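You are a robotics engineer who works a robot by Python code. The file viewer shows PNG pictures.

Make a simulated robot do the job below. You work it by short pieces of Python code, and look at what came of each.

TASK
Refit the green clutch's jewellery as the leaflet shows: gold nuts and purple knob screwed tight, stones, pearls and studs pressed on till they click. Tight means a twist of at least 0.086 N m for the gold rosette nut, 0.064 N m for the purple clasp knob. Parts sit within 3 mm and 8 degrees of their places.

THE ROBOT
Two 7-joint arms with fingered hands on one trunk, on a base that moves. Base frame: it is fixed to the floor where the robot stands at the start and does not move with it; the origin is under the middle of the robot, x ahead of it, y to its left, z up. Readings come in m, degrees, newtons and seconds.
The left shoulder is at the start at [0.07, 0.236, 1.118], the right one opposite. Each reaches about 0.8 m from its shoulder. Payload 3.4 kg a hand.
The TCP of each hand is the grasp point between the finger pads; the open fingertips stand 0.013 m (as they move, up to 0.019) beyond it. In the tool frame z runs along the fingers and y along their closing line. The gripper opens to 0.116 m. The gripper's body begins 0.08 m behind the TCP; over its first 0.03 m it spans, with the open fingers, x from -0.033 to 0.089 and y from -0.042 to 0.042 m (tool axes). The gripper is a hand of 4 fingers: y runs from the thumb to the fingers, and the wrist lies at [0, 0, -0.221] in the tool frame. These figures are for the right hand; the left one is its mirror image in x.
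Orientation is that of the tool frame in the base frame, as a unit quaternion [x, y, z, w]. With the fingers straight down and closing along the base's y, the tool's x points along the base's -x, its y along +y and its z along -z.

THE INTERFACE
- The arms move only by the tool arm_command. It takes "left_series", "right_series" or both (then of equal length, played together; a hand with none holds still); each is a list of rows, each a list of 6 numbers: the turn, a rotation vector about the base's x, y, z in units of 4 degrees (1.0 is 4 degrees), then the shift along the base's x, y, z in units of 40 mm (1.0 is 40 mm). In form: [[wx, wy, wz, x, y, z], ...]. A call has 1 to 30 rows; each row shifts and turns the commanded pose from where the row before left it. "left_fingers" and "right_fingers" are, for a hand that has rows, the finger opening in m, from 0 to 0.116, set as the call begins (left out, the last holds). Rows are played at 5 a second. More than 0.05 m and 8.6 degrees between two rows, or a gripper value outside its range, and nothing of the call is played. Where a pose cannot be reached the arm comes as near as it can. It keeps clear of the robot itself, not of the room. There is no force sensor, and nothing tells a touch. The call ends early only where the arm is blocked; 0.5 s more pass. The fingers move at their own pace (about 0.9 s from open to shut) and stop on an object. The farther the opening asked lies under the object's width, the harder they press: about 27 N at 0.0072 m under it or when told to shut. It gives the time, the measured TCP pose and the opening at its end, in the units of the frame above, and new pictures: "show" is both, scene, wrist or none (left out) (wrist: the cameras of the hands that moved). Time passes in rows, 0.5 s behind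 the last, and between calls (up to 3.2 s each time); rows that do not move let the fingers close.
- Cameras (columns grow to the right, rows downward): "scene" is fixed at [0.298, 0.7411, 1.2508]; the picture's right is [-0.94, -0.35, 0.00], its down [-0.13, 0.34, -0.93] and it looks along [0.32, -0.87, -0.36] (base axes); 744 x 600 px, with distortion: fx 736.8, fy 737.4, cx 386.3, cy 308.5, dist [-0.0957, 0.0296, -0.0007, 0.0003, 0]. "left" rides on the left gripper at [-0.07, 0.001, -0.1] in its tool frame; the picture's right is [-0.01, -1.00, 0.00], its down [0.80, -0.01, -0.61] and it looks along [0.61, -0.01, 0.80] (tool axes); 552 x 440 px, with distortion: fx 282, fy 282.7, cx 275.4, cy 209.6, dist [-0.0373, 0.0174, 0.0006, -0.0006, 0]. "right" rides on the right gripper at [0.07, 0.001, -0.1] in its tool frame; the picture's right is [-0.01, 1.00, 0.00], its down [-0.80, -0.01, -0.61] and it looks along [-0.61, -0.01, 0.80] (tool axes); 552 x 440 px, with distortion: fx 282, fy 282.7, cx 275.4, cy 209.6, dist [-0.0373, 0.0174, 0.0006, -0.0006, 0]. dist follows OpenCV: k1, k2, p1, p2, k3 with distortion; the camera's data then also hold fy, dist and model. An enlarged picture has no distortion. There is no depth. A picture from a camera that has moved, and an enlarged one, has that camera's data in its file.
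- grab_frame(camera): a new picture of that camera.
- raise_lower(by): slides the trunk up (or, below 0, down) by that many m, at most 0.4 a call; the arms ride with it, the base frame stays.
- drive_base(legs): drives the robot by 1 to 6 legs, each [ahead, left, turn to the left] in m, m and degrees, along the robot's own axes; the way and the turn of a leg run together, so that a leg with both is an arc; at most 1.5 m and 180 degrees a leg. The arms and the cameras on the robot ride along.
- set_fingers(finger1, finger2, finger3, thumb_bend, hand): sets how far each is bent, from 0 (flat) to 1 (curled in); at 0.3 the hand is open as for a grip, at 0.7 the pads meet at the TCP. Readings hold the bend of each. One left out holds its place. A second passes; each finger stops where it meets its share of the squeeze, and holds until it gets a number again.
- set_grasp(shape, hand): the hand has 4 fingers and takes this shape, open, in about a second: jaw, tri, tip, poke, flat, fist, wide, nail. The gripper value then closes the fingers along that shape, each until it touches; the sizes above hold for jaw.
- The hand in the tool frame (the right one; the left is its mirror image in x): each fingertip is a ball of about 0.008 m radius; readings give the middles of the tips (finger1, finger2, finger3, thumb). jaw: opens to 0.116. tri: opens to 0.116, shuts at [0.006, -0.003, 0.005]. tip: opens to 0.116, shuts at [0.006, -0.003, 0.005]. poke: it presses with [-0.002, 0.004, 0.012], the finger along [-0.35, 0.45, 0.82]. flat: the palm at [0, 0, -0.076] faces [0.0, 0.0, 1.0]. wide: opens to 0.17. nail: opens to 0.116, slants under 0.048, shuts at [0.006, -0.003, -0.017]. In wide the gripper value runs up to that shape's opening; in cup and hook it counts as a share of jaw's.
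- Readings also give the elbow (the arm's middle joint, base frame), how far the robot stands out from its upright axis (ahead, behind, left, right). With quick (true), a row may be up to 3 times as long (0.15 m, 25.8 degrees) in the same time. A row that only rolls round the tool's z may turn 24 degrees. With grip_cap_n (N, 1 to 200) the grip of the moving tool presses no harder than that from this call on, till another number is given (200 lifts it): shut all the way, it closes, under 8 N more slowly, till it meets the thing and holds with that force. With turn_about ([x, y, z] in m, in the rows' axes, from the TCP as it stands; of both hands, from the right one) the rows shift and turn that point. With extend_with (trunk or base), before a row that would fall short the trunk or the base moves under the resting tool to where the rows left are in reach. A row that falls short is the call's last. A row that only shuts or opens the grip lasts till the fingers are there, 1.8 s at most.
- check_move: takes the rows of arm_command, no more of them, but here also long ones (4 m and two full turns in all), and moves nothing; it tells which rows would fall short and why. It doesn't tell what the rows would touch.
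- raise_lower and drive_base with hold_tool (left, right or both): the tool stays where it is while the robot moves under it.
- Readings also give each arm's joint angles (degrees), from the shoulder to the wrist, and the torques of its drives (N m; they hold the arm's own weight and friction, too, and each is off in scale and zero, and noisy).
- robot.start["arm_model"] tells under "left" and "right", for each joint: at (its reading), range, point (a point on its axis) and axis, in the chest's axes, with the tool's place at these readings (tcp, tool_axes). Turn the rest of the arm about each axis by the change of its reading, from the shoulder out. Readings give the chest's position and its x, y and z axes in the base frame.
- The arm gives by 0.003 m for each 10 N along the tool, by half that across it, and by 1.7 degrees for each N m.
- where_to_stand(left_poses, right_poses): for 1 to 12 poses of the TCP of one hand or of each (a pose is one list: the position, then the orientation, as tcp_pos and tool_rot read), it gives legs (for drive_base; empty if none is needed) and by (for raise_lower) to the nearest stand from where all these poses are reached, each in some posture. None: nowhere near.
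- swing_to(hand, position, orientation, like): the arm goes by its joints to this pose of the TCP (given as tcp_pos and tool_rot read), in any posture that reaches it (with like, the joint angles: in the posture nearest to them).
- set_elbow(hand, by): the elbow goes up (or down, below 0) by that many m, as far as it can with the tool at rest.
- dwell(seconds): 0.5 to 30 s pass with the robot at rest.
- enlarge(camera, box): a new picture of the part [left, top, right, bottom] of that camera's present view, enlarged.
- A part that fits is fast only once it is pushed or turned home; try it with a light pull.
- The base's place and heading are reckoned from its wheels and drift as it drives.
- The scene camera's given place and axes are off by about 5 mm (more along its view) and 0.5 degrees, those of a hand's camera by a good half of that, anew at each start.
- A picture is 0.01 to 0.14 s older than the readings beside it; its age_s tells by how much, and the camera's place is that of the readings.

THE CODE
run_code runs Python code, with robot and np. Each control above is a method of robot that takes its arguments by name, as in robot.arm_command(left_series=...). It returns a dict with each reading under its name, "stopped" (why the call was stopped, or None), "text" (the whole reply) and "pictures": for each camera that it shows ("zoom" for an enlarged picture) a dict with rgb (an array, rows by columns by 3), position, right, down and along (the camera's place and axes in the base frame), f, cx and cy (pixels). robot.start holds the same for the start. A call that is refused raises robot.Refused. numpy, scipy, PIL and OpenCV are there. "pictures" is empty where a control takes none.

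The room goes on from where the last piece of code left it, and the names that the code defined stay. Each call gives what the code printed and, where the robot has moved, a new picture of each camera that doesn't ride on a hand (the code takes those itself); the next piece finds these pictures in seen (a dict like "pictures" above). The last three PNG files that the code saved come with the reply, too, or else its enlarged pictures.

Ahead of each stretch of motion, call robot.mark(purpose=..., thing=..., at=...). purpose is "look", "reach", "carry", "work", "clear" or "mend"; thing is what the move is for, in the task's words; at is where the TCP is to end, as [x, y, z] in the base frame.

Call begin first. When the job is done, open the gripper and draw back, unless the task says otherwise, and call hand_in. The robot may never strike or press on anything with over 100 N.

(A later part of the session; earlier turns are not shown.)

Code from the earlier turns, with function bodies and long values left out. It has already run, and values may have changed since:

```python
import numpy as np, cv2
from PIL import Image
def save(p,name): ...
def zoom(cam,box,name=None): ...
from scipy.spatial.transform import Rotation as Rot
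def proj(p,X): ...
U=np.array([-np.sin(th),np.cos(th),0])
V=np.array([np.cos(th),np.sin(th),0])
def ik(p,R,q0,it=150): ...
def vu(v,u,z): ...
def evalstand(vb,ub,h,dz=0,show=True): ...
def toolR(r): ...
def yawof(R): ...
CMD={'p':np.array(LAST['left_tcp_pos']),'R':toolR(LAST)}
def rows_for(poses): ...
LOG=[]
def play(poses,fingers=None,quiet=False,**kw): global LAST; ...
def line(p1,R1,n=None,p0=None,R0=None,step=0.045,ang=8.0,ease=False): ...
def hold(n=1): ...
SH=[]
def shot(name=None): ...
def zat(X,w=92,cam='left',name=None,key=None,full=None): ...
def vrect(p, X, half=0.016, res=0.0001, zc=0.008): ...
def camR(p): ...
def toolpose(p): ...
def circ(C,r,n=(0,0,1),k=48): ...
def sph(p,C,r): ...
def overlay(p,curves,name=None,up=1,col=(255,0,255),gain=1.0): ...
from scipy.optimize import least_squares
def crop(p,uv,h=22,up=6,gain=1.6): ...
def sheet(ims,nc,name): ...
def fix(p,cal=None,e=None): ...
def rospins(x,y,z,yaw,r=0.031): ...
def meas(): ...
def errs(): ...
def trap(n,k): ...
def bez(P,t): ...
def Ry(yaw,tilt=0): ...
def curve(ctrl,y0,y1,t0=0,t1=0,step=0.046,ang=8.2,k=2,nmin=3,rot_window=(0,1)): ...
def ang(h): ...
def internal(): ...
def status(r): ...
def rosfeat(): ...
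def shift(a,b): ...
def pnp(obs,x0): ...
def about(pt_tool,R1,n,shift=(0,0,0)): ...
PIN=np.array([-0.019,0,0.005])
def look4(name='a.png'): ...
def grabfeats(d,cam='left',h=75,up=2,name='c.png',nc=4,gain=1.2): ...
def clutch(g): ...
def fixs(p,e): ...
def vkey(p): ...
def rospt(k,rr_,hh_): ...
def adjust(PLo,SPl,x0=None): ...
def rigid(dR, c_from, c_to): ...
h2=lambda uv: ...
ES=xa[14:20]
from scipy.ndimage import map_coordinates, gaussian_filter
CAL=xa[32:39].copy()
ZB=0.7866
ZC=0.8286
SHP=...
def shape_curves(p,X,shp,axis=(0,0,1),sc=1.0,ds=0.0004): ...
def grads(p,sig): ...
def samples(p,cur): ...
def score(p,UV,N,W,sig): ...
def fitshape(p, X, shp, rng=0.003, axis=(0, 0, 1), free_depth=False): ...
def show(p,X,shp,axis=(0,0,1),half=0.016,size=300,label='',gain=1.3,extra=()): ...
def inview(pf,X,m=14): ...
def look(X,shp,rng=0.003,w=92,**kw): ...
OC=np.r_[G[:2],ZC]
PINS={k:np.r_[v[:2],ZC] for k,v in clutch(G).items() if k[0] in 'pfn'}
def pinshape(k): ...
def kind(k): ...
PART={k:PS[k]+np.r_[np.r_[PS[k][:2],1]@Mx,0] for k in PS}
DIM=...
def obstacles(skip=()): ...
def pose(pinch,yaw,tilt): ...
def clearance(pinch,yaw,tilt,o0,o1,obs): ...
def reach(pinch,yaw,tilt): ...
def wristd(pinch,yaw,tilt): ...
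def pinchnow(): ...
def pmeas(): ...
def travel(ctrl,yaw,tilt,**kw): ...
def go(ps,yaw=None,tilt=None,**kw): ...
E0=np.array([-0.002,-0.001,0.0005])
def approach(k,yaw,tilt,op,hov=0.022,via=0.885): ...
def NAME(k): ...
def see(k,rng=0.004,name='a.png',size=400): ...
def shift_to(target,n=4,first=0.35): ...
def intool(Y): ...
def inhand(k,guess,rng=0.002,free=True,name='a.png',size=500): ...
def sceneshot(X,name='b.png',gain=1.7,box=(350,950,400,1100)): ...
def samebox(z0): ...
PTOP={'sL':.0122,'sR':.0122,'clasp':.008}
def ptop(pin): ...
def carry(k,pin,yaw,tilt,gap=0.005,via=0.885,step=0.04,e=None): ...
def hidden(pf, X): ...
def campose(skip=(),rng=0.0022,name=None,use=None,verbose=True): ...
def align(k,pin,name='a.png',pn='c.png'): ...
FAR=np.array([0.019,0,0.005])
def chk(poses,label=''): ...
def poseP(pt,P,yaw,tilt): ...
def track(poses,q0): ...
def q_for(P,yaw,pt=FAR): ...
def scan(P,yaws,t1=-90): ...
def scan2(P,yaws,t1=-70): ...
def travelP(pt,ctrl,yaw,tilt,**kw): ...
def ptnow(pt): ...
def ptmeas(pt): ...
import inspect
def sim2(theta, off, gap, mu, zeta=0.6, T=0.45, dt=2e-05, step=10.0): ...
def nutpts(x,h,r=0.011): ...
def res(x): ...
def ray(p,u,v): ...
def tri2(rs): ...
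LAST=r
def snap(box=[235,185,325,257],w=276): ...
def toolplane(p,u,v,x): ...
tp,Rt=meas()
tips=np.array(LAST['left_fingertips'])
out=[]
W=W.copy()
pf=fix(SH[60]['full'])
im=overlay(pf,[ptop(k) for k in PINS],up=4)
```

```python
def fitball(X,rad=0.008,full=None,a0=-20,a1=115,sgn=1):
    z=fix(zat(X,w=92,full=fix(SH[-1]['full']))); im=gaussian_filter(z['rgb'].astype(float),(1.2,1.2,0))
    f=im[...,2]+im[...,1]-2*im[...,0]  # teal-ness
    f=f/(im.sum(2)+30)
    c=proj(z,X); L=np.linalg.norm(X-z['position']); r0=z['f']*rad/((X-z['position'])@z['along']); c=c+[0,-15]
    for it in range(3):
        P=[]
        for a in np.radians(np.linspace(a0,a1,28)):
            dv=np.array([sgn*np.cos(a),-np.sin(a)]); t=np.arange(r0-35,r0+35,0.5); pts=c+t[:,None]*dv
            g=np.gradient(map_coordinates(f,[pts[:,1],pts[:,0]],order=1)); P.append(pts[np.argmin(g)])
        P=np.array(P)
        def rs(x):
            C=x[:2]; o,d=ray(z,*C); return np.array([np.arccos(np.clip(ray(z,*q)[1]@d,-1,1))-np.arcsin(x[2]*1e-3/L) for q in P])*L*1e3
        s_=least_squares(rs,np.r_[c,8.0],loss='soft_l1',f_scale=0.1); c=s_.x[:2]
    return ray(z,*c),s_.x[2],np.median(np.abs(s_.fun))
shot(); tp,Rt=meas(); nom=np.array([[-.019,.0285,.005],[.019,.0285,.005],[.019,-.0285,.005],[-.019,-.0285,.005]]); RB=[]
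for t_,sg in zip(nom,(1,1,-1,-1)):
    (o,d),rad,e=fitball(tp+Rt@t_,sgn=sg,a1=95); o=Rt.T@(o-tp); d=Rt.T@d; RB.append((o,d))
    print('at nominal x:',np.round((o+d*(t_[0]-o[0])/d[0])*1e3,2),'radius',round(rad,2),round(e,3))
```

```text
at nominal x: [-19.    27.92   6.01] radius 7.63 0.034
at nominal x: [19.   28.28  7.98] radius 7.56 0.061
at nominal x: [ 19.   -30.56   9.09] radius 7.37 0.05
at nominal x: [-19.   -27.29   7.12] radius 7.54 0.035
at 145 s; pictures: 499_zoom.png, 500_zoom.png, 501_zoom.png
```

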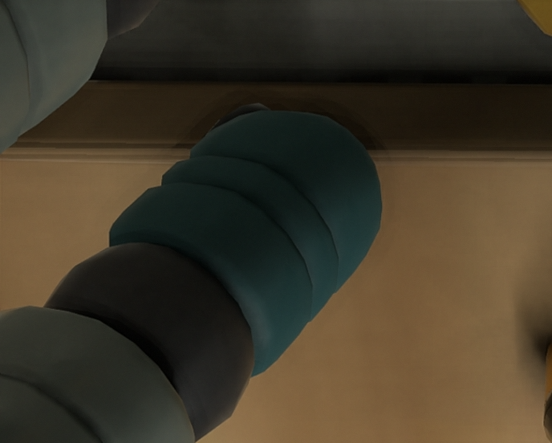

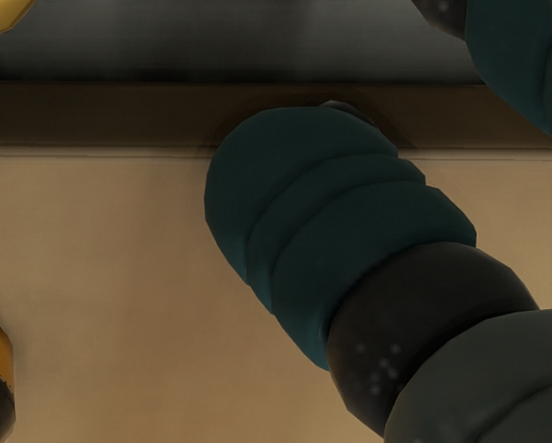

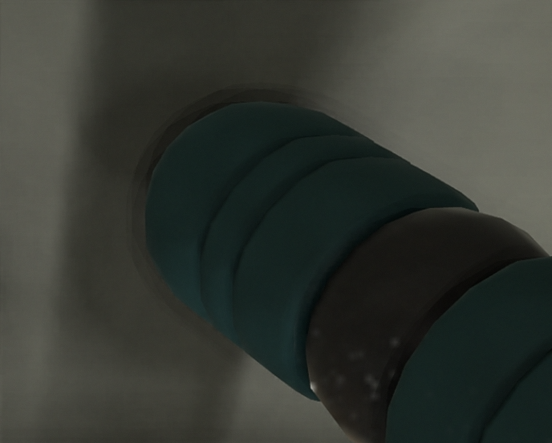

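```python
def fitball_full(s_,t_,sgn,a0=-25,a1=85):
    p=fix(s_['full']); tp,Rt=toolpose(s_['full']); X=tp+Rt@t_; im=gaussian_filter(p['rgb'].astype(float),(0.5,0.5,0))
    c=proj(p,X)+[0,-3]; L=np.linalg.norm(X-p['position']); r0=p['f']*0.0077/((X-p['position'])@p['along'])
    if not (25<c[0]<527 and 25<c[1]<415): return None
    K=np.array([[p['f'],0,p['cx']],[0,p['fy'],p['cy']],[0,0,1]])
    def dirs(P):
        n=cv2.undistortPoints(np.asarray(P,float).reshape(-1,1,2),K,np.array(p['dist'],float)).reshape(-1,2); d=n[:,:1]*p['right']+n[:,1:]*p['down']+p['along']; return d/np.linalg.norm(d,axis=1)[:,None]
    for it in range(3):
        P=[]
        for a in np.radians(np.linspace(a0,a1,24)):
            dv=np.array([sgn*np.cos(a),-np.sin(a)]); t=np.arange(r0-4.5,r0+4.5,0.1); pts=c+t[:,None]*dv
            g=np.gradient(map_coordinates(im[...,0],[pts[:,1],pts[:,0]],order=3)); P.append(pts[np.argmax(g)])
        D=dirs(P)
        f=lambda x:(np.arccos(np.clip(D@dirs([x])[0],-1,1))-np.arcsin(0.0076/L))*L*1e3
        o=least_squares(f,c,loss='soft_l1',f_scale=0.1); c=o.x
    return Rt.T@(p['position']-tp),Rt.T@dirs([c])[0],np.median(np.abs(o.fun))
DATA=[]; seenr=set()
for i,s_ in enumerate(SH):
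    r_=s_['r']
    if 'left_fingertips' not in r_ or r_['left_opening']<0.018: continue
    key=str(r_['left_fingertips'])
    if key in seenr: continue
    seenr.add(key); row=[]
    for j,sg in enumerate((1,1,-1,-1)):
        t_=np.array(r_['left_fingertips'][j]); o=fitball_full(s_,t_,sg)
        if o is None or o[2]>0.12: row.append('   -   '); continue
        q=o[0]+o[1]*((-.019 if j in(0,3) else .019)-o[0][0])/o[1][0]; DATA.append((i,j,t_,o[0],o[1])); row.append(str(np.round((q-t_)[1:]*1e3,1)))
    print(i,r_['left_shape'],r_['left_opening'],*row)
def f(x):
    out=[]
    for i,j,t_,o,d in DATA:
        t2=t_.copy(); t2[0]=-.019 if j in(0,3) else .019
        out.append(np.cross(t2-(o+x[:3]*1e-3),Rot.from_rotvec(x[3:]*1e-3).apply(d))*1e3/0.4)
    return np.r_[np.concatenate(out),x[:3]/SIG[:3],x[3:]/SIG[3:]]
for SIG in (np.array([.01,.01,9,.01,.01,.01]),np.array([.6,.6,9,2,2,2]),np.array([5,5,9,2,2,2]),np.array([5,5,9,9,9,9])):
    o=least_squares(f,np.zeros(6),loss='soft_l1'); print(np.round(o.x,2),round(o.cost,1),len(DATA))
```

```text
0 jaw 0.1158 [-0.5  1.8] [0.3 1.8] [0.3 3.4] [0.4 2.3]
1 jaw 0.0879 [-1.2  1.9] [0.4 2.9] [1.3 3.7] [1.  2.6]
4 jaw 0.0877 [-1.1  2.1] [0.4 4.4] [1.3 3.8] [1.2 2.6]
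5 jaw 0.0673 [0.8 1.5] [0.5 3.4] [-0.2  3.8] [1.4 3. ]
6 nail 0.1137    -    [0.2 3.4] [-0.3  4.8] [0.5 3.6]
7 nail 0.0522 [-0.8  1.5] [0.1 3.2] [0.5 4.3] [1.8 2.8]
8 nail 0.05 [0.3 2.1] [0.4 3. ] [-0.   3.4] [1.4 3.3]
9 nail 0.0495 [0.1 1.7] [0.6 3. ] [-0.1  3.4] [1.6 3.1]
10 nail 0.0452 [-0.1  2.1] [0.3 2.9] [0.1 3.3] [1.  2.3]
12 nail 0.0197 [-0.4  2.1] [0.  3.8] [0.2 3.3] [0.4 2. ]
13 nail 0.0498 [-0.2  1.9] [0.5 3.7] [0.8 4.5]    -   
14 nail 0.0467 [0.3 1.7] [0.5 3.3] [-0.3  3.3] [0.8 2.3]
15 nail 0.0459 [-0.4  2.4] [0.6 3.4] [1.1 3.8]    -   
16 nail 0.0506 [0.2 2.9] [1.5 3.6] [0.8 3. ] [0.9 2.7]
17 jaw 0.0663    -    [0.3 3.2] [0.5 4.5]    -   
18 jaw 0.0706    -    [0.3 3.2] [-0.2  3.4]    -   
19 jaw 0.0701 [0.5 2.9] [0.3 3.2] [-0.2  3.4] [0.4 2.9]
20 jaw 0.0692    -    [0.4 3.3] [-0.2  3.4]    -   
22 jaw 0.0378    -       -       -       -   
24 jaw 0.096    -    [0.8 2.7] [0.2 3.4]    -   
25 jaw 0.0514    -    [1.5 3. ] [-0.9  4.3]    -   
26 jaw 0.0447    -    [-0.2  3.5] [0.7 3.9]    -   
27 fingers 0.0523    -       -    [1.3 3.8]    -   
29 fingers 0.0424 [0.9 0.9]    -    [0.6 3.8]    -   
30 jaw 0.0399 [0.7 1.2] [0.8 2.5] [0.6 4. ] [0.3 2.8]
33 jaw 0.0639    -    [-0.1  3.2] [0.3 4.3]    -   
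34 fingers 0.0491    -    [0.1 3.1] [1.1 4.2]    -   
35 fingers 0.0496    -       -    [0.3 3.9]    -   
36 fingers 0.0496    -       -       -       -   
37 fingers 0.0488    -       -       -       -   
38 fingers 0.0488    -       -       -       -   
42 fingers 0.0501    -       -       -       -   
43 jaw 0.0687    -    [1.2 3.6] [-0.6  4.3]    -   
44 jaw 0.0334 [0.6 1.6] [0.2 3.3] [0.9 3.5] [-0.1  3.6]
49 jaw 0.032 [-0.1  2.5] [-0.4  3.4] [0.3 4.5] [1.  2.6]
54 jaw 0.0299    -       -    [0.4 3.6] [1.  2.7]
55 jaw 0.0272    -       -       -       -   
60 jaw 0.0342 [0.6 2. ] [0.7 3.6]    -    [1.1 1.9]
66 jaw 0.0285 [0.4 1.6]    -    [0.4 3.6] [1.9 2. ]
69 jaw 0.0406 [0.3 2.8]    -       -    [2.  2.7]
[-0.   -0.18 -3.29  0.   -0.   -0.  ] 142.2 101
[-1.13 -0.51 -3.17  2.25  6.79  3.21] 94.1 101
[-1.33 -0.64 -3.04  1.56  8.59  3.71] 92.5 101
[-1.82 -0.58 -2.6   2.37 13.64  4.08] 86.9 101
at 145 s; pictures: none, as the robot has not moved
```

```python
DZ=0.0032
CAL=CAL.copy(); CAL[2]-=DZ
ZB+=DZ; ZC+=DZ; ZT=0.775+DZ
for D_ in (PINS,PART):
    for k in D_: D_[k]=np.asarray(D_[k])+[0,0,DZ]
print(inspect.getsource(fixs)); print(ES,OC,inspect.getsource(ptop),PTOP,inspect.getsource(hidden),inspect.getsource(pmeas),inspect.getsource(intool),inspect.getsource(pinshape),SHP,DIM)
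def edgey(i,x0,x1,y0,y1,ch=None):
    im=SH[i]['full']['rgb'].astype(float).sum(2)[:,x0:x1].mean(1); t=np.arange(y0,y1,0.02); g=np.gradient(map_coordinates(im,[t],order=3)); return t[np.argmax(np.abs(g))]
for i in (49,50,51,52):
    print(i,'top ring',round(edgey(i,273,281,130,135),2),'spot',end=' ')
    im=SH[i]['full']['rgb'].astype(float).sum(2)[155:167,271:287]; w=np.maximum(im-im.max()*0.7,0); print(round(155+(w.sum(1)@np.arange(12))/w.sum(),2),'fingers',round(edgey(i,236,241,131,140),2),round(edgey(i,316,321,131,140),2))
```

```text
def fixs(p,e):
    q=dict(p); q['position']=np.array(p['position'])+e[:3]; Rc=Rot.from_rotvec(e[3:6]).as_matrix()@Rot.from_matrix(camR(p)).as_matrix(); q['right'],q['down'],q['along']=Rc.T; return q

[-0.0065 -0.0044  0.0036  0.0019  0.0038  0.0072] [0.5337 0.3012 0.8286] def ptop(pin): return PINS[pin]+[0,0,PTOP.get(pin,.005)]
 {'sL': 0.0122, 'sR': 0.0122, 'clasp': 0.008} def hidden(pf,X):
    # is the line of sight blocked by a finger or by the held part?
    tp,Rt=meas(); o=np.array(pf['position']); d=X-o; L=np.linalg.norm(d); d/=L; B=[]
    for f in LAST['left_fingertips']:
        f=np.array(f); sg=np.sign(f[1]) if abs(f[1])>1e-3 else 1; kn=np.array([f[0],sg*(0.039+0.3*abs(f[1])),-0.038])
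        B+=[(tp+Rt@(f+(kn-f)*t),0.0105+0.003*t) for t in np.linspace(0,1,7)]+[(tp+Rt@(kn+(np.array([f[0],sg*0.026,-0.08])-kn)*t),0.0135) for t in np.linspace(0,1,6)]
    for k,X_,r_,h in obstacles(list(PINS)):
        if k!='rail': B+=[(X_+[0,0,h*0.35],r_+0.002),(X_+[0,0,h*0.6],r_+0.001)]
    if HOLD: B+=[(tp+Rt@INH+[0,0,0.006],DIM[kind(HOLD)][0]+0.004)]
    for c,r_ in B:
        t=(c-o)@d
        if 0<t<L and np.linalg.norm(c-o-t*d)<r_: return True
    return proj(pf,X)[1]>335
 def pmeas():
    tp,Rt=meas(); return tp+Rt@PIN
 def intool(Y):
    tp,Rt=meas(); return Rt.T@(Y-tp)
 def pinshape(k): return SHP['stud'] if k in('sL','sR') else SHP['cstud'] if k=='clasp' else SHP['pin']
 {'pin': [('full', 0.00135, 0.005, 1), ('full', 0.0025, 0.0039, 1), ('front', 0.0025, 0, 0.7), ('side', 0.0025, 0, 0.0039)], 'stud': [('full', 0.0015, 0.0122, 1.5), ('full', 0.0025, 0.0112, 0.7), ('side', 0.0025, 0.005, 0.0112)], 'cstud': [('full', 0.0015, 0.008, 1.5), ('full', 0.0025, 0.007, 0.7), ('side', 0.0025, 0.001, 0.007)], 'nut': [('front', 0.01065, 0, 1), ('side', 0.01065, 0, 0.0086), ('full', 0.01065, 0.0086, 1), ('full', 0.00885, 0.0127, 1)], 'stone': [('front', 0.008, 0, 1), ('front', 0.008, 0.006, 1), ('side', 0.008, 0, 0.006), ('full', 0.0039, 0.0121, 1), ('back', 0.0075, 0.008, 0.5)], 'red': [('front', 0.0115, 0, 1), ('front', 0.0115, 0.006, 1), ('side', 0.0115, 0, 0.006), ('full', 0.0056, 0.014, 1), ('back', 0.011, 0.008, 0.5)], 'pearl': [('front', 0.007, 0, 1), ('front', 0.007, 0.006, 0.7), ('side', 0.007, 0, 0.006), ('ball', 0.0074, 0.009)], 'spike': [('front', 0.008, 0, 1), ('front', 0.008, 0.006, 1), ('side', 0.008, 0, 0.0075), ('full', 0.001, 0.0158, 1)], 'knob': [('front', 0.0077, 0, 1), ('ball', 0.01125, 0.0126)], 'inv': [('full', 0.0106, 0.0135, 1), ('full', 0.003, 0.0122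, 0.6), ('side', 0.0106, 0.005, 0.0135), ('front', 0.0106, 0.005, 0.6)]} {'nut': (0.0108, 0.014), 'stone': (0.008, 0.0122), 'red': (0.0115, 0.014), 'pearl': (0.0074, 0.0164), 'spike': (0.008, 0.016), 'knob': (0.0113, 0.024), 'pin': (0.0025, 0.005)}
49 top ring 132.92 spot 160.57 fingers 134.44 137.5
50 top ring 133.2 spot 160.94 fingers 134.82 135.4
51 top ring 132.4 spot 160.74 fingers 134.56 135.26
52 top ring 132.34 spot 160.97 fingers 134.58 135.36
at 145 s; pictures: none, as the robot has not moved
```

```python
OC=np.array(OC)+[0,0,DZ]; ES=ES.copy(); ES[2]+=DZ
PIN=np.array([-0.0185,0.0004,0.005]); FAR=np.array([0.0187,0.0004,0.005])
PART['nutA']=np.array([0.6526,0.1066,ZT])
Y,z=see('nutA',name=None); Yf,scf=fitshape(z,Y,SHP['nut'],rng=0.001,free_depth=True); print(Y,Yf,scf)
PART['nutA']=Y
tgt=Y+[0,0,0.0105]; e=ptmeas(FAR)-ptnow(FAR); print('e',e*1e3)
robot.mark(purpose='reach',thing='gold rosette nut',at=[float(x) for x in tgt-Ry(100,0)@FAR])
p0=ptnow(FAR); p1=tgt-e
ps=travelP(FAR,[p0,np.r_[p1[:2],p0[2]+0.004],p1],100,0,k=1,nmin=4); r=go(ps,100,0,fingers=0.03)
print(r['left_fingertips'])
Y,z=see('nutA'); print('far pinch - nut',(ptmeas(FAR)-Y)*1e3,'tool',(intool(Y)-FAR)*1e3)
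```

```text
nutA moved mm [-0.1  0.2  0. ] score 0.44 pinch-part mm [-3.  18.7 15.2]
[0.6525 0.1068 0.7782] [0.6525 0.1071 0.7785] 0.4388748360695946
e [-0.1973 -0.7582  1.2723]
t 146.6 tcp [0.6492, 0.126, 0.7949] err mm [-0.6 -0.1  2.5] rot err [-0.25  0.06  0.23] yaw 100.2 open 0.031 stop None
   q [67.8, 96.2, -87.0, 98.3, -90.3, 70.6, 30.4] tau [3.06, 3.95, 4.74, -0.63, 0.01, 0.41, 0.09] elb z 1.1174 chest z 1.115
[[-0.0197, 0.0228, 0.0038], [0.0185, 0.0218, 0.0038], [0.0191, -0.0235, 0.0053], [-0.0175, -0.0233, 0.0036]]
nutA moved mm [-0.1  0.2  0. ] score 0.48 pinch-part mm [-7.  36.1 10.8]
far pinch - nut [-0.4115 -0.54   10.9715] tool [-0.5166 -0.5153 10.9682]
at 147 s; pictures: scene, a.png
```

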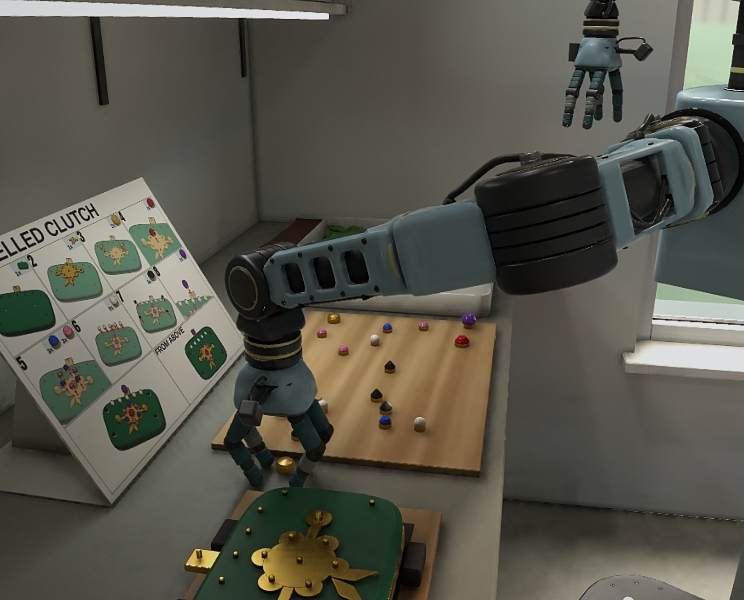

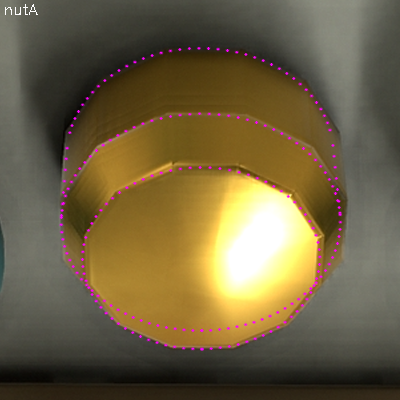

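```python
zs=fixs(zoom('scene',[240,430,330,503]),ES); tp,Rt=meas()
cur=[sph(zs,tp+Rt@np.array(t_),0.0076) for t_ in LAST['left_fingertips']]+[circ(Y,0.0108,[0,0,1]),circ(Y+[0,0,0.0086],0.0108,[0,0,1])]
a=overlay(zs,cur,gain=1.8); b=np.clip(zs['rgb']*2.2,0,255).astype('uint8'); Image.fromarray(a).save('a.png'); Image.fromarray(b).save('b.png')
```

```text
at 147 s; pictures: a.png, b.png
```

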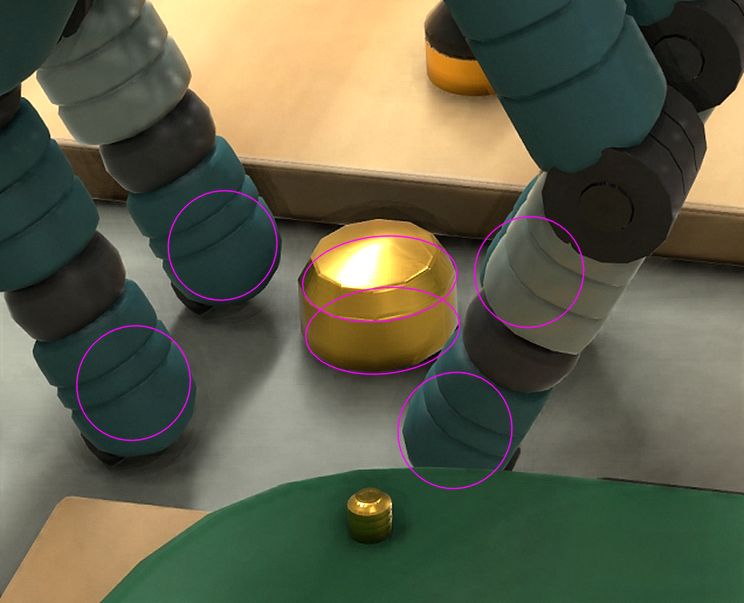

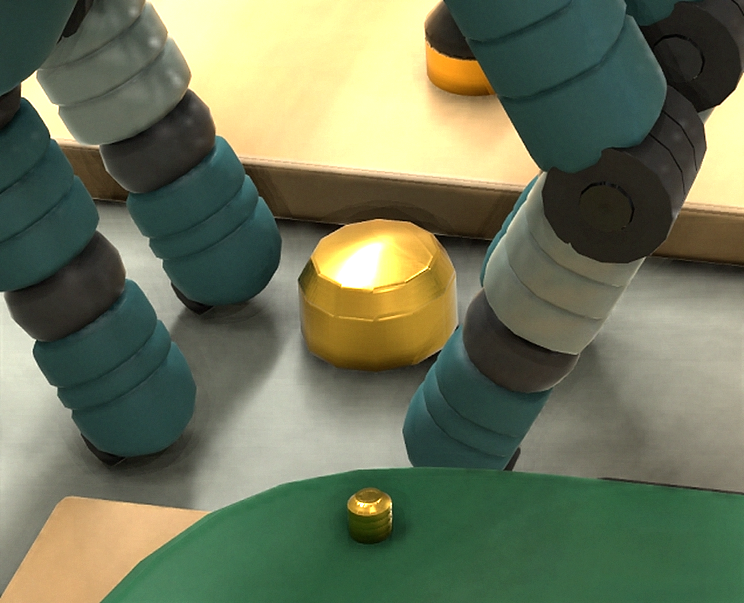

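```python
b0=b.copy(); p1=CMD['p']+[0.0003,0.0004,-0.002]
r=play([(p1,CMD['R'])]*2); print(r['left_fingertips'])
shot(); print('far pinch - nut',(ptmeas(FAR)-Y)*1e3)
zs=fixs(zoom('scene',[240,430,330,503]),ES); b=np.clip(zs['rgb']*2.2,0,255).astype('uint8')
W=np.hstack([b0[150:480,0:480],b[150:480,0:480]]).copy()
for y in range(0,330,30): W[y,::5]=(255,0,255)
Image.fromarray(W).save('a.png')
```

```text
t 147.1 tcp [0.6495, 0.1259, 0.7946] err mm [-0.6 -0.6  4.2] rot err [-0.24 -0.1   0.3 ] yaw 100.3 open 0.031 stop None
   q [67.7, 96.2, -87.0, 98.3, -90.3, 70.4, 30.6] tau [1.91, 2.16, 4.38, -0.36, 0.15, 0.39, 0.02] elb z 1.1174 chest z 1.1146
[[-0.0197, 0.0228, 0.0038], [0.0185, 0.0218, 0.0038], [0.0191, -0.0235, 0.0053], [-0.0175, -0.0233, 0.0036]]
far pinch - nut [-0.1639 -0.0461 10.1121]
at 147 s; pictures: scene, a.png
```

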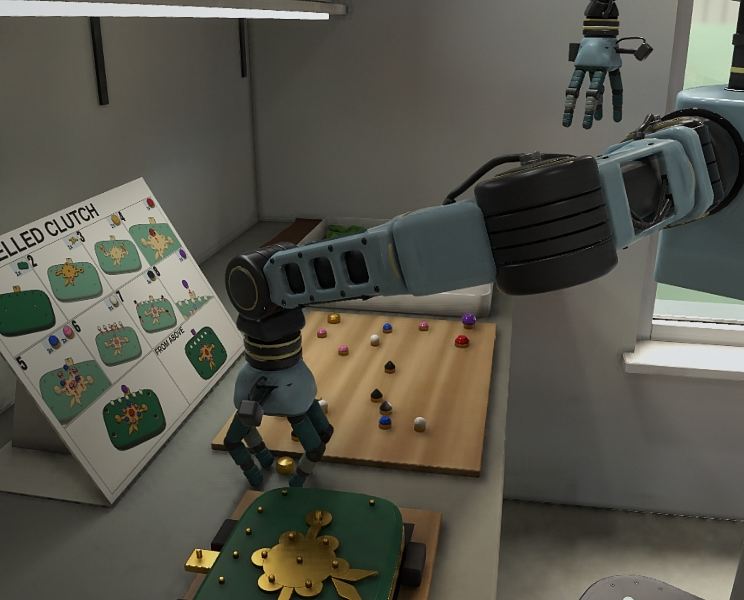

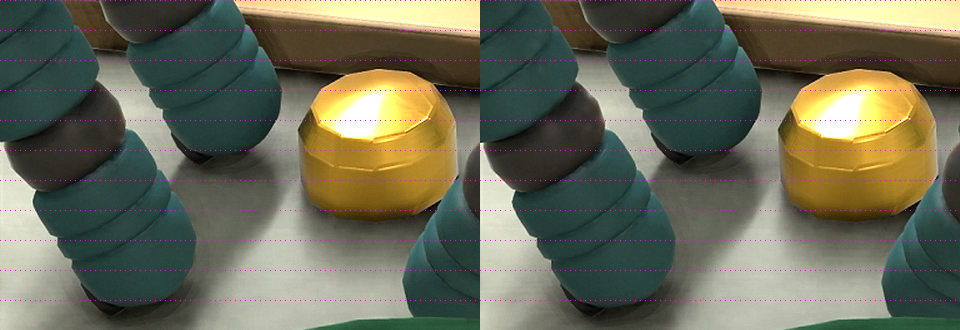

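```python
NPIN=np.array([-0.0185,0.0004,-0.0172]); NFAR=np.array([0.0187,0.0004,-0.0172])
p1=CMD['p']+[0,0,0.013]; r=play(line(p1,CMD['R'],n=2),quiet=True)
r=robot.set_grasp(shape='nail',hand='left'); LAST=r; print(r['left_fingertips'],r['left_tcp_pos'])
tgt=Y+[0,0,0.0178]; e=np.array([-0.0006,-0.0004,0.0008])
robot.mark(purpose='reach',thing='gold rosette nut',at=[float(x) for x in tgt-CMD['R']@NFAR])
p0=CMD['p'].copy(); p1=tgt-CMD['R']@NFAR-e
ps=[(p0+(p1-p0)*a,CMD['R']) for a in (0,0,0.05,0.15,0.4,0.7,0.92,1)]
r=go(ps,fingers=0.022,grip_cap_n=200); print(r['left_fingertips'])
Y,z=see('nutA',name=None); print('far pinch - nut',(ptmeas(NFAR)-Y)*1e3)
zoom('left',[215,190,345,294],'a.png')
zs=fixs(zoom('scene',[240,425,330,498]),ES); Image.fromarray(np.clip(zs['rgb']*2.0,0,255).astype('uint8')).save('b.png')
```

```text
[[-0.019, 0.0613, 0.0059], [0.0186, 0.0627, 0.0063], [0.0197, -0.0615, 0.0058], [-0.0177, -0.0642, 0.005]] [0.6495, 0.1255, 0.8036]
t 152.4 tcp [0.6504, 0.1251, 0.7768] err mm [ 0.2 -0.8 -1.2] rot err [-0.09  0.07  0.23] yaw 100.2 open 0.0218 stop None
   q [65.9, 95.0, -87.7, 97.1, -90.5, 68.2, 30.6] tau [3.36, 4.15, 5.58, -0.23, 0.02, 0.2, 0.12] elb z 1.1121 chest z 1.115
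[[-0.0189, 0.0183, -0.0168], [0.0193, 0.0189, -0.0165], [0.0192, -0.0192, -0.0167], [-0.0191, -0.0193, -0.0175]]
nutA moved mm [-1.1 -0.5  0. ] score 0.45 pinch-part mm [-6.9 36.3 -4.7]
far pinch - nut [-0.2736 -0.2216 17.597 ]
at 152 s; pictures: scene, a.png, b.png
```

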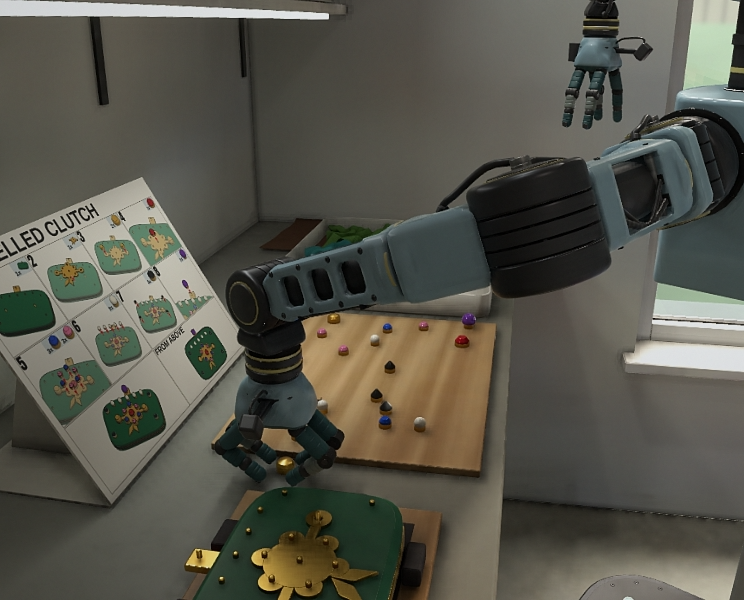

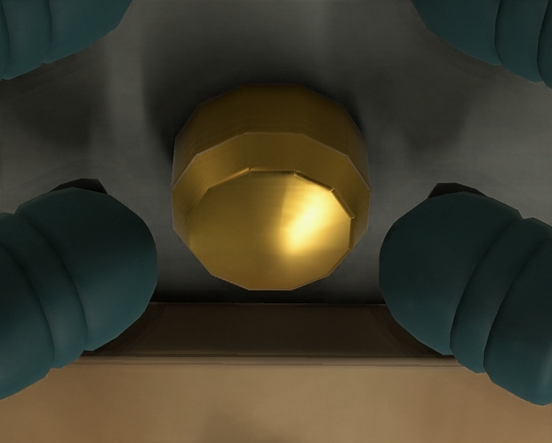

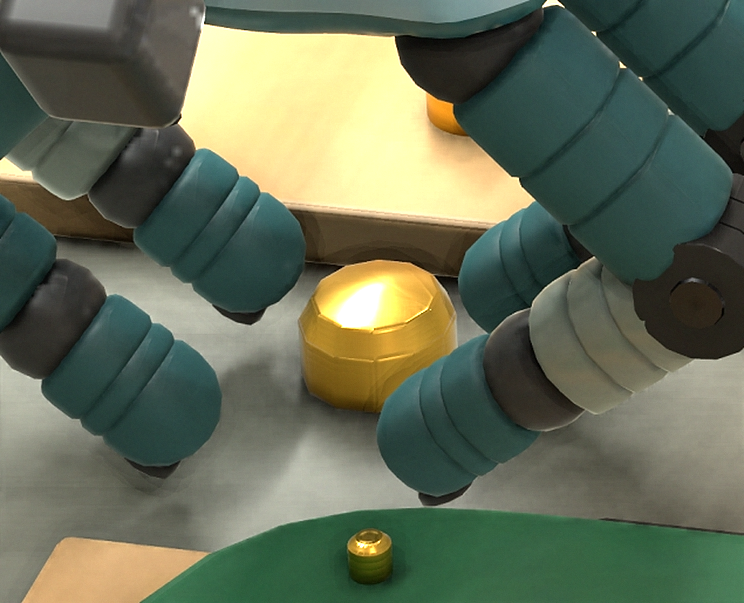

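```python
p1=CMD['p']+[0.0,0.0,-0.0009]
r=play([(p1,CMD['R'])]*2,quiet=True)
r=play(hold(3),fingers=0.0,grip_cap_n=5); print(r['left_fingertips'])
Y2,z=see('nutA',name=None); print('far pinch - nut',(ptmeas(NFAR)-Y2)*1e3)
zoom('left',[215,190,345,294],'a.png')
zs=fixs(zoom('scene',[240,425,330,498]),ES); Image.fromarray(np.clip(zs['rgb']*2.0,0,255).astype('uint8')).save('b.png')
```

```text
t 154.7 tcp [0.6495, 0.1251, 0.7772] err mm [-0.7 -0.8  0.1] rot err [-0.16 -0.01  0.3 ] yaw 100.3 open 0.002 stop None
   q [65.9, 94.9, -87.7, 97.1, -90.5, 68.1, 30.6] tau [3.74, 3.81, 4.91, -0.56, 0.03, 0.19, 0.07] elb z 1.1137 chest z 1.1151
[[-0.0186, 0.0065, -0.0183], [0.018, 0.0131, -0.0181], [0.0189, -0.0143, -0.0169], [-0.0192, -0.0061, -0.0177]]
nutA moved mm [-0.8 -0.3  0. ] score 0.42 pinch-part mm [-7.1 35.9 -4.9]
far pinch - nut [-0.4402 -0.6444 17.4481]
at 155 s; pictures: scene, a.png, b.png
```

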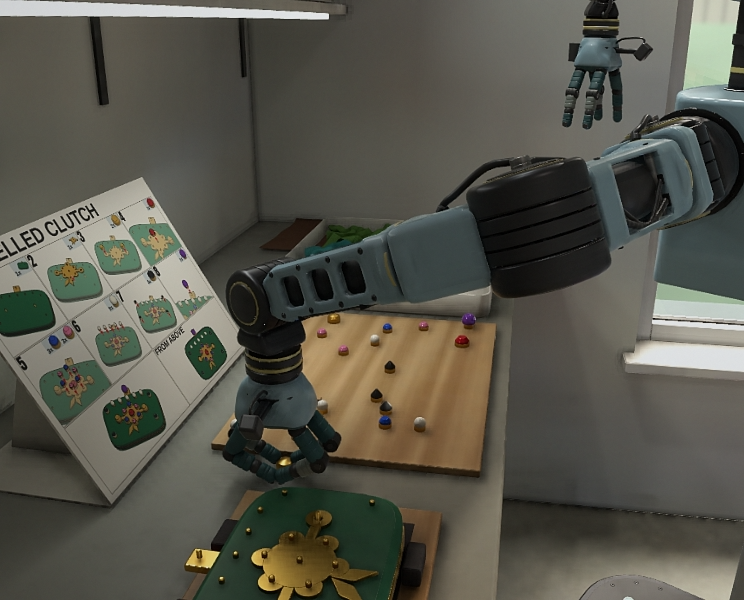

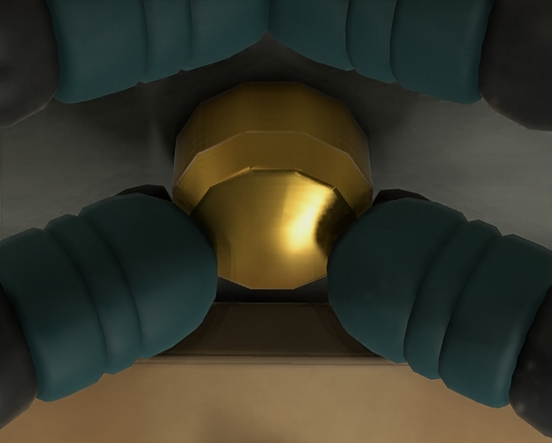

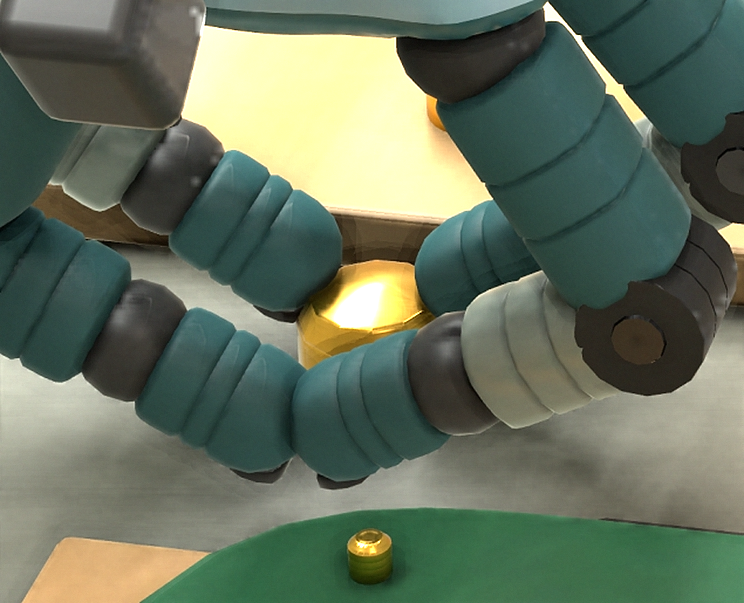

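```python
robot.mark(purpose='carry',thing='gold rosette nut',at=[float(x) for x in CMD['p']+[0,0,0.004]])
r=play(line(CMD['p']+[0,0,0.005],CMD['R'],n=2)); print(r['left_fingertips'])
shot(); zoom('left',[215,190,345,294],'a.png')
zs=fixs(zoom('scene',[255,435,315,484]),ES); Image.fromarray(np.clip(zs['rgb']*2.0,0,255).astype('uint8')).save('b.png')
```

```text
t 155.5 tcp [0.6495, 0.1259, 0.7836] err mm [-0.7  0.   1.5] rot err [-0.07 -0.09  0.3 ] yaw 100.3 open 0.0018 stop None
   q [66.1, 95.3, -87.1, 97.5, -90.5, 68.9, 30.6] tau [4.02, 4.12, 5.83, -0.46, 0.02, 0.16, 0.01] elb z 1.1148 chest z 1.115
[[-0.0186, 0.0065, -0.0183], [0.018, 0.0131, -0.0181], [0.0189, -0.0143, -0.0169], [-0.0192, -0.0061, -0.0177]]
at 156 s; pictures: scene, a.png, b.png
```

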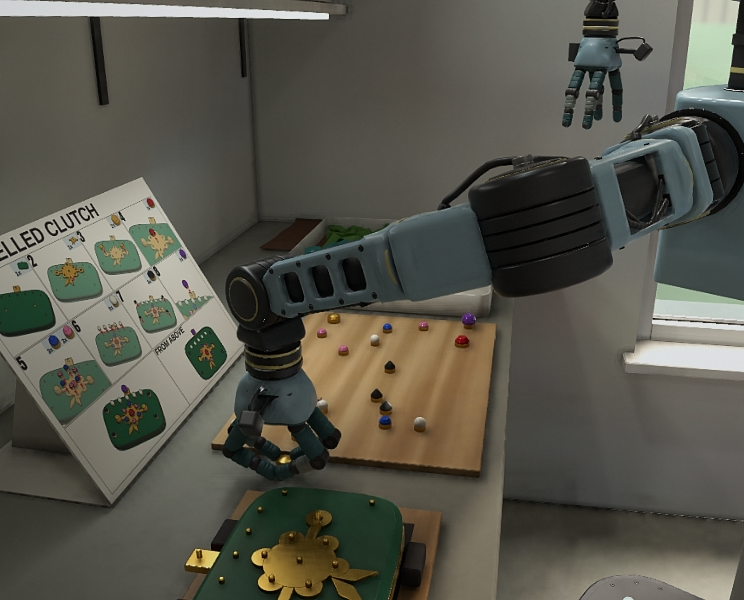

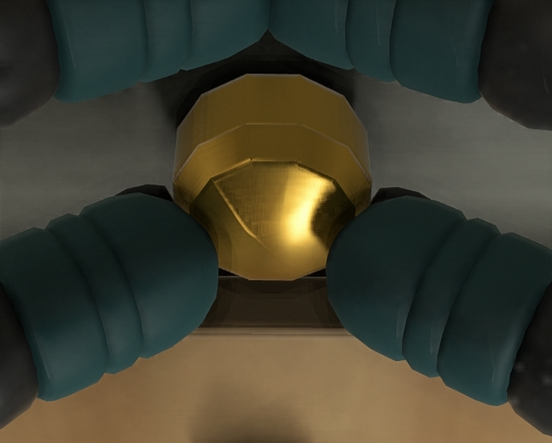

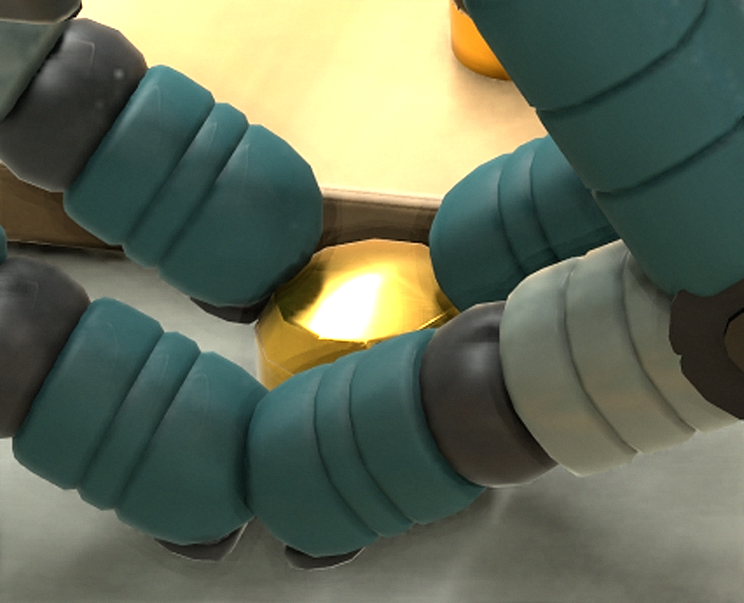

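```python
def drift(za,zb_,box):
    l,t,r_,b=box; A=za['rgb'].astype(np.float32).sum(2); B=zb_['rgb'].astype(np.float32).sum(2)
    m=cv2.matchTemplate(B[t-20:b+20,l-20:r_+20],A[t:b,l:r_],cv2.TM_CCOEFF_NORMED); j,i=np.unravel_index(m.argmax(),m.shape)
    if 0<j<40 and 0<i<40:
        dy=0.5*(m[j-1,i]-m[j+1,i])/(m[j-1,i]-2*m[j,i]+m[j+1,i]); dx=0.5*(m[j,i-1]-m[j,i+1])/(m[j,i-1]-2*m[j,i]+m[j,i+1]); return round(i-20+dx,2),round(j-20+dy,2),round(float(m.max()),3)
    return i-20,j-20,float(m.max())
prev={'rgb':np.array(Image.open('a.png'))[...,:3]}
z1=zoom('left',[215,190,345,294]); print(drift(prev,z1,(200,60,350,200)))
r=robot.dwell(seconds=3); LAST=r
z2=zoom('left',[215,190,345,294],'a.png'); print(r['time'],drift(z1,z2,(200,60,350,200)),r['left_fingertips'])
shot(); I,z=inhand('nutA',NFAR+[0,0,0.0185],name='b.png'); print((I-NFAR)*1e3)
```

```text
(np.float64(-0.0), np.float64(0.01), 1.0)
158.5 (np.float64(-0.02), np.float64(0.0), 0.999) [[-0.0186, 0.0065, -0.0183], [0.018, 0.0131, -0.0181], [0.0189, -0.0143, -0.0169], [-0.0192, -0.0061, -0.0177]]
nutA in tool [16.87 -0.21  0.22] change [-1.83 -0.61 -1.08] score 0.48
[-1.8329 -0.6104 17.4183]
at 159 s; pictures: scene, a.png, b.png
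```

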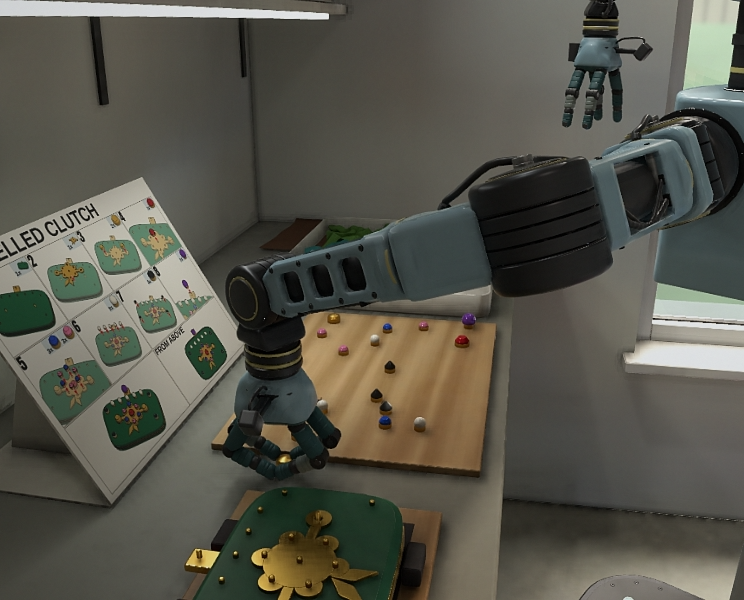

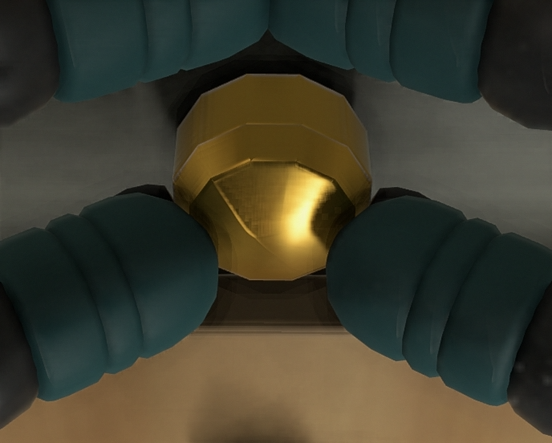

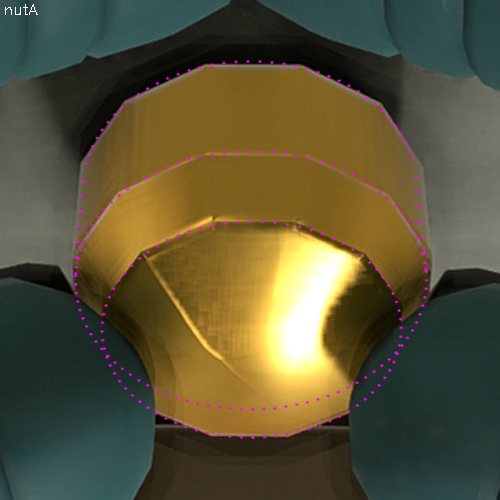

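```python
HOLD='nutA'; INH=np.array([0.018,-0.0002,0.0015])
def carryP(k,pin,yaw,tilt,gap=0.004,via=0.875,step=0.04,e=None,rw=(0.05,0.95),dry=False,**kw):
    e=E0 if e is None else e
    end=ptop(pin)+[0,0,gap]-e; p0=ptnow(INH); mid=(p0+end)/2; mid[2]=via; mid+=V*max(0,0.57-mid@V)
    ctrl=[p0,np.r_[p0[:2],via-0.01],mid,np.r_[end[:2],via+0.012],end]
    ps=travelP(INH,ctrl,yaw,tilt,k=3,step=step,rot_window=rw)
    if dry: return ps
    robot.mark(purpose='carry',thing=NAME(k),at=[float(x) for x in ptop(pin)-Ry(yaw,tilt)@INH])
    return go(ps,yaw,tilt,**kw)
ps=carryP('nutA','sR',245,0,dry=True,e=np.array([-0.001,-0.0005,0.0005])); print(len(ps))
for p_,R_ in ps: 
    q_=p_+R_@INH; print(np.round([q_[:2]@V[:2],q_[:2]@U[:2],q_[2]-ZC],3),end=' ')
end=ps[-1][0]+ps[-1][1]@INH
rot=[poseP(INH,end,y,0) for y in np.linspace(245,-70,8)[1:]]
print(robot.check_move(left_series=rows_for(ps+rot)[:30])['text'])
```

```text
23
[ 0.662 -0.009 -0.048] [ 0.662 -0.009 -0.042] [ 0.662 -0.008 -0.034] [ 0.66  -0.005 -0.023] [ 0.658 -0.001 -0.012] [ 0.655  0.004 -0.002] [0.651 0.011 0.006] [0.647 0.019 0.014] [0.642 0.028 0.02 ] [0.637 0.037 0.025] [0.632 0.046 0.03 ] [0.627 0.056 0.033] [0.621 0.066 0.036] [0.616 0.076 0.038] [0.61  0.086 0.04 ] [0.605 0.096 0.04 ] [0.599 0.107 0.04 ] [0.594 0.117 0.039] [0.588 0.127 0.036] [0.583 0.136 0.031] [0.581 0.14  0.024] [0.58  0.142 0.019] [0.58  0.142 0.016] every row is in reach
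left fingertips at the last pose, as now bent (base frame): [[0.565, 0.21, 0.867], [0.557, 0.248, 0.867], [0.532, 0.238, 0.867], [0.553, 0.205, 0.867]]
at 159 s; pictures: scene
```

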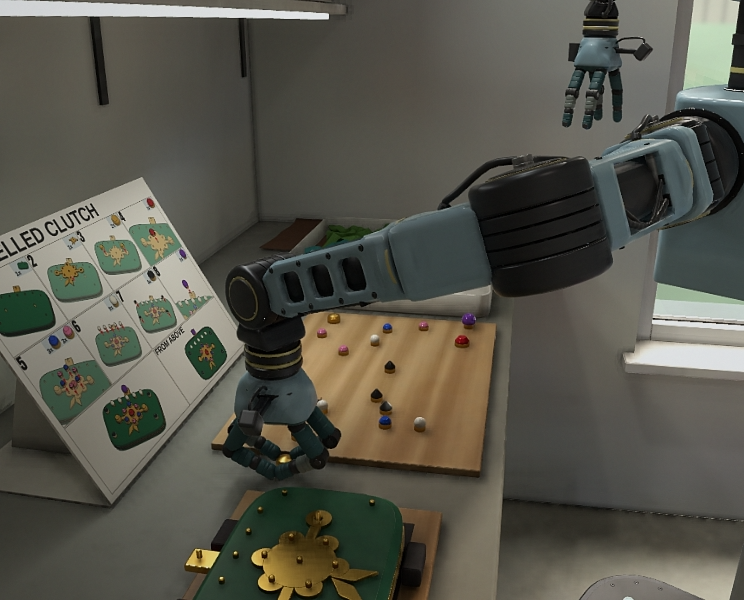

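```python
r=carryP('nutA','sR',245,0,via=0.864,e=np.array([-0.001,-0.0005,0.0005])); print(r['left_fingertips'])
d,df=align('nutA','sR'); save(SH[-1]['full'],'b.png')
```

```text
t 163.5 tcp [0.5374, 0.225, 0.8501] err mm [-0.9 -1.1  1.1] rot err [-0.16  0.04  0.25] yaw -114.7 open 0.0017 stop None
   q [69.5, 123.8, -88.1, 108.3, -83.7, 72.0, 157.0] tau [-0.61, 3.22, 5.43, -0.78, 0.08, -0.05, 0.03] elb z 1.1642 chest z 1.1166
[[-0.0186, 0.0065, -0.0183], [0.018, 0.0131, -0.0181], [0.0189, -0.0143, -0.0169], [-0.0192, -0.0061, -0.0177]]
cam corr mm [-0.62 -0.92 -1.59] mrad [-0.3 -0.3  1.7] pins {'p2': 0.2, 'p3': 0.17, 'nR': 0.11, 'clasp': 2.88, 'r0': 0.07, 'r60': 0.13}
in hand change (same height) [-0.04 -0.02  0.  ] 0.43 free [-0.07 -0.03 -0.04] 0.43
part bottom - pin top mm [-1.22 -1.84  3.92] free [-1.23 -1.87  3.96]
at 164 s; pictures: scene, c.png, a.png, b.png
```

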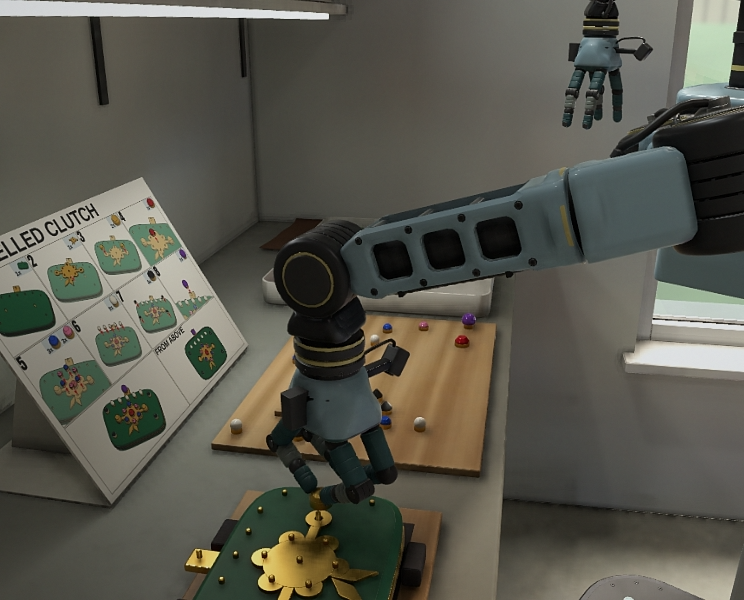

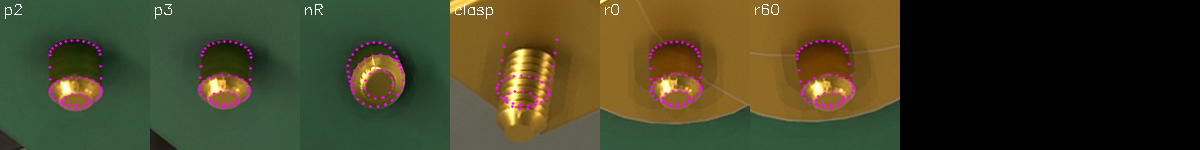

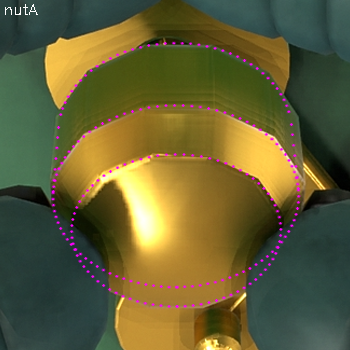

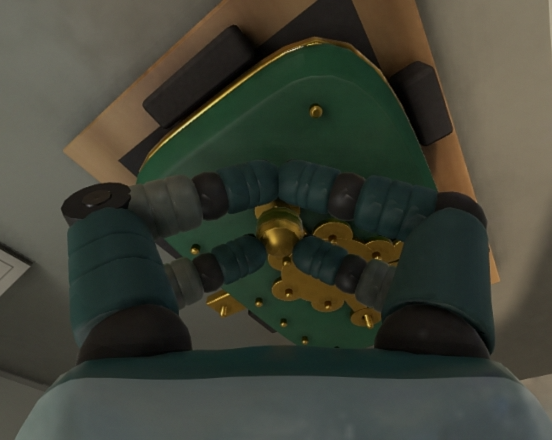

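```python
p1=CMD['p']-np.r_[d[:2],0.0027]
robot.mark(purpose='carry',thing=NAME('nutA'),at=[float(x) for x in p1])
r=play(line(p1,CMD['R'],n=2))
d,df=align('nutA','sR',pn=None)
zs=fixs(zoom('scene',[288,478,348,527]),ES); X=ptop('sR')
Image.fromarray(overlay(zs,[X,circ(X+d,0.0108,[0,0,1])],gain=1.4)).save('b.png')
```

```text
t 164.4 tcp [0.5384, 0.2266, 0.8475] err mm [-1.1 -1.3  1.2] rot err [-0.06  0.1   0.09] yaw -114.9 open 0.0017 stop None
   q [69.4, 123.2, -88.4, 107.5, -83.6, 71.6, 156.7] tau [-0.66, 3.87, 5.18, -0.95, 0.07, 0.03, 0.07] elb z 1.1626 chest z 1.1166
cam corr mm [ 0.97 -0.97  0.2 ] mrad [ 0.1 -0.   0.7] pins {'p2': 0.13, 'p3': 0.11, 'nR': 0.15, 'clasp': 0.04, 'r0': 0.14, 'r60': 0.14}
in hand change (same height) [-0.04 -0.02  0.  ] 0.43 free [-0.22 -0.04 -0.19] 0.43
part bottom - pin top mm [0.34 0.07 0.96] free [ 0.25 -0.08  1.15]
at 164 s; pictures: scene, a.png, b.png
```

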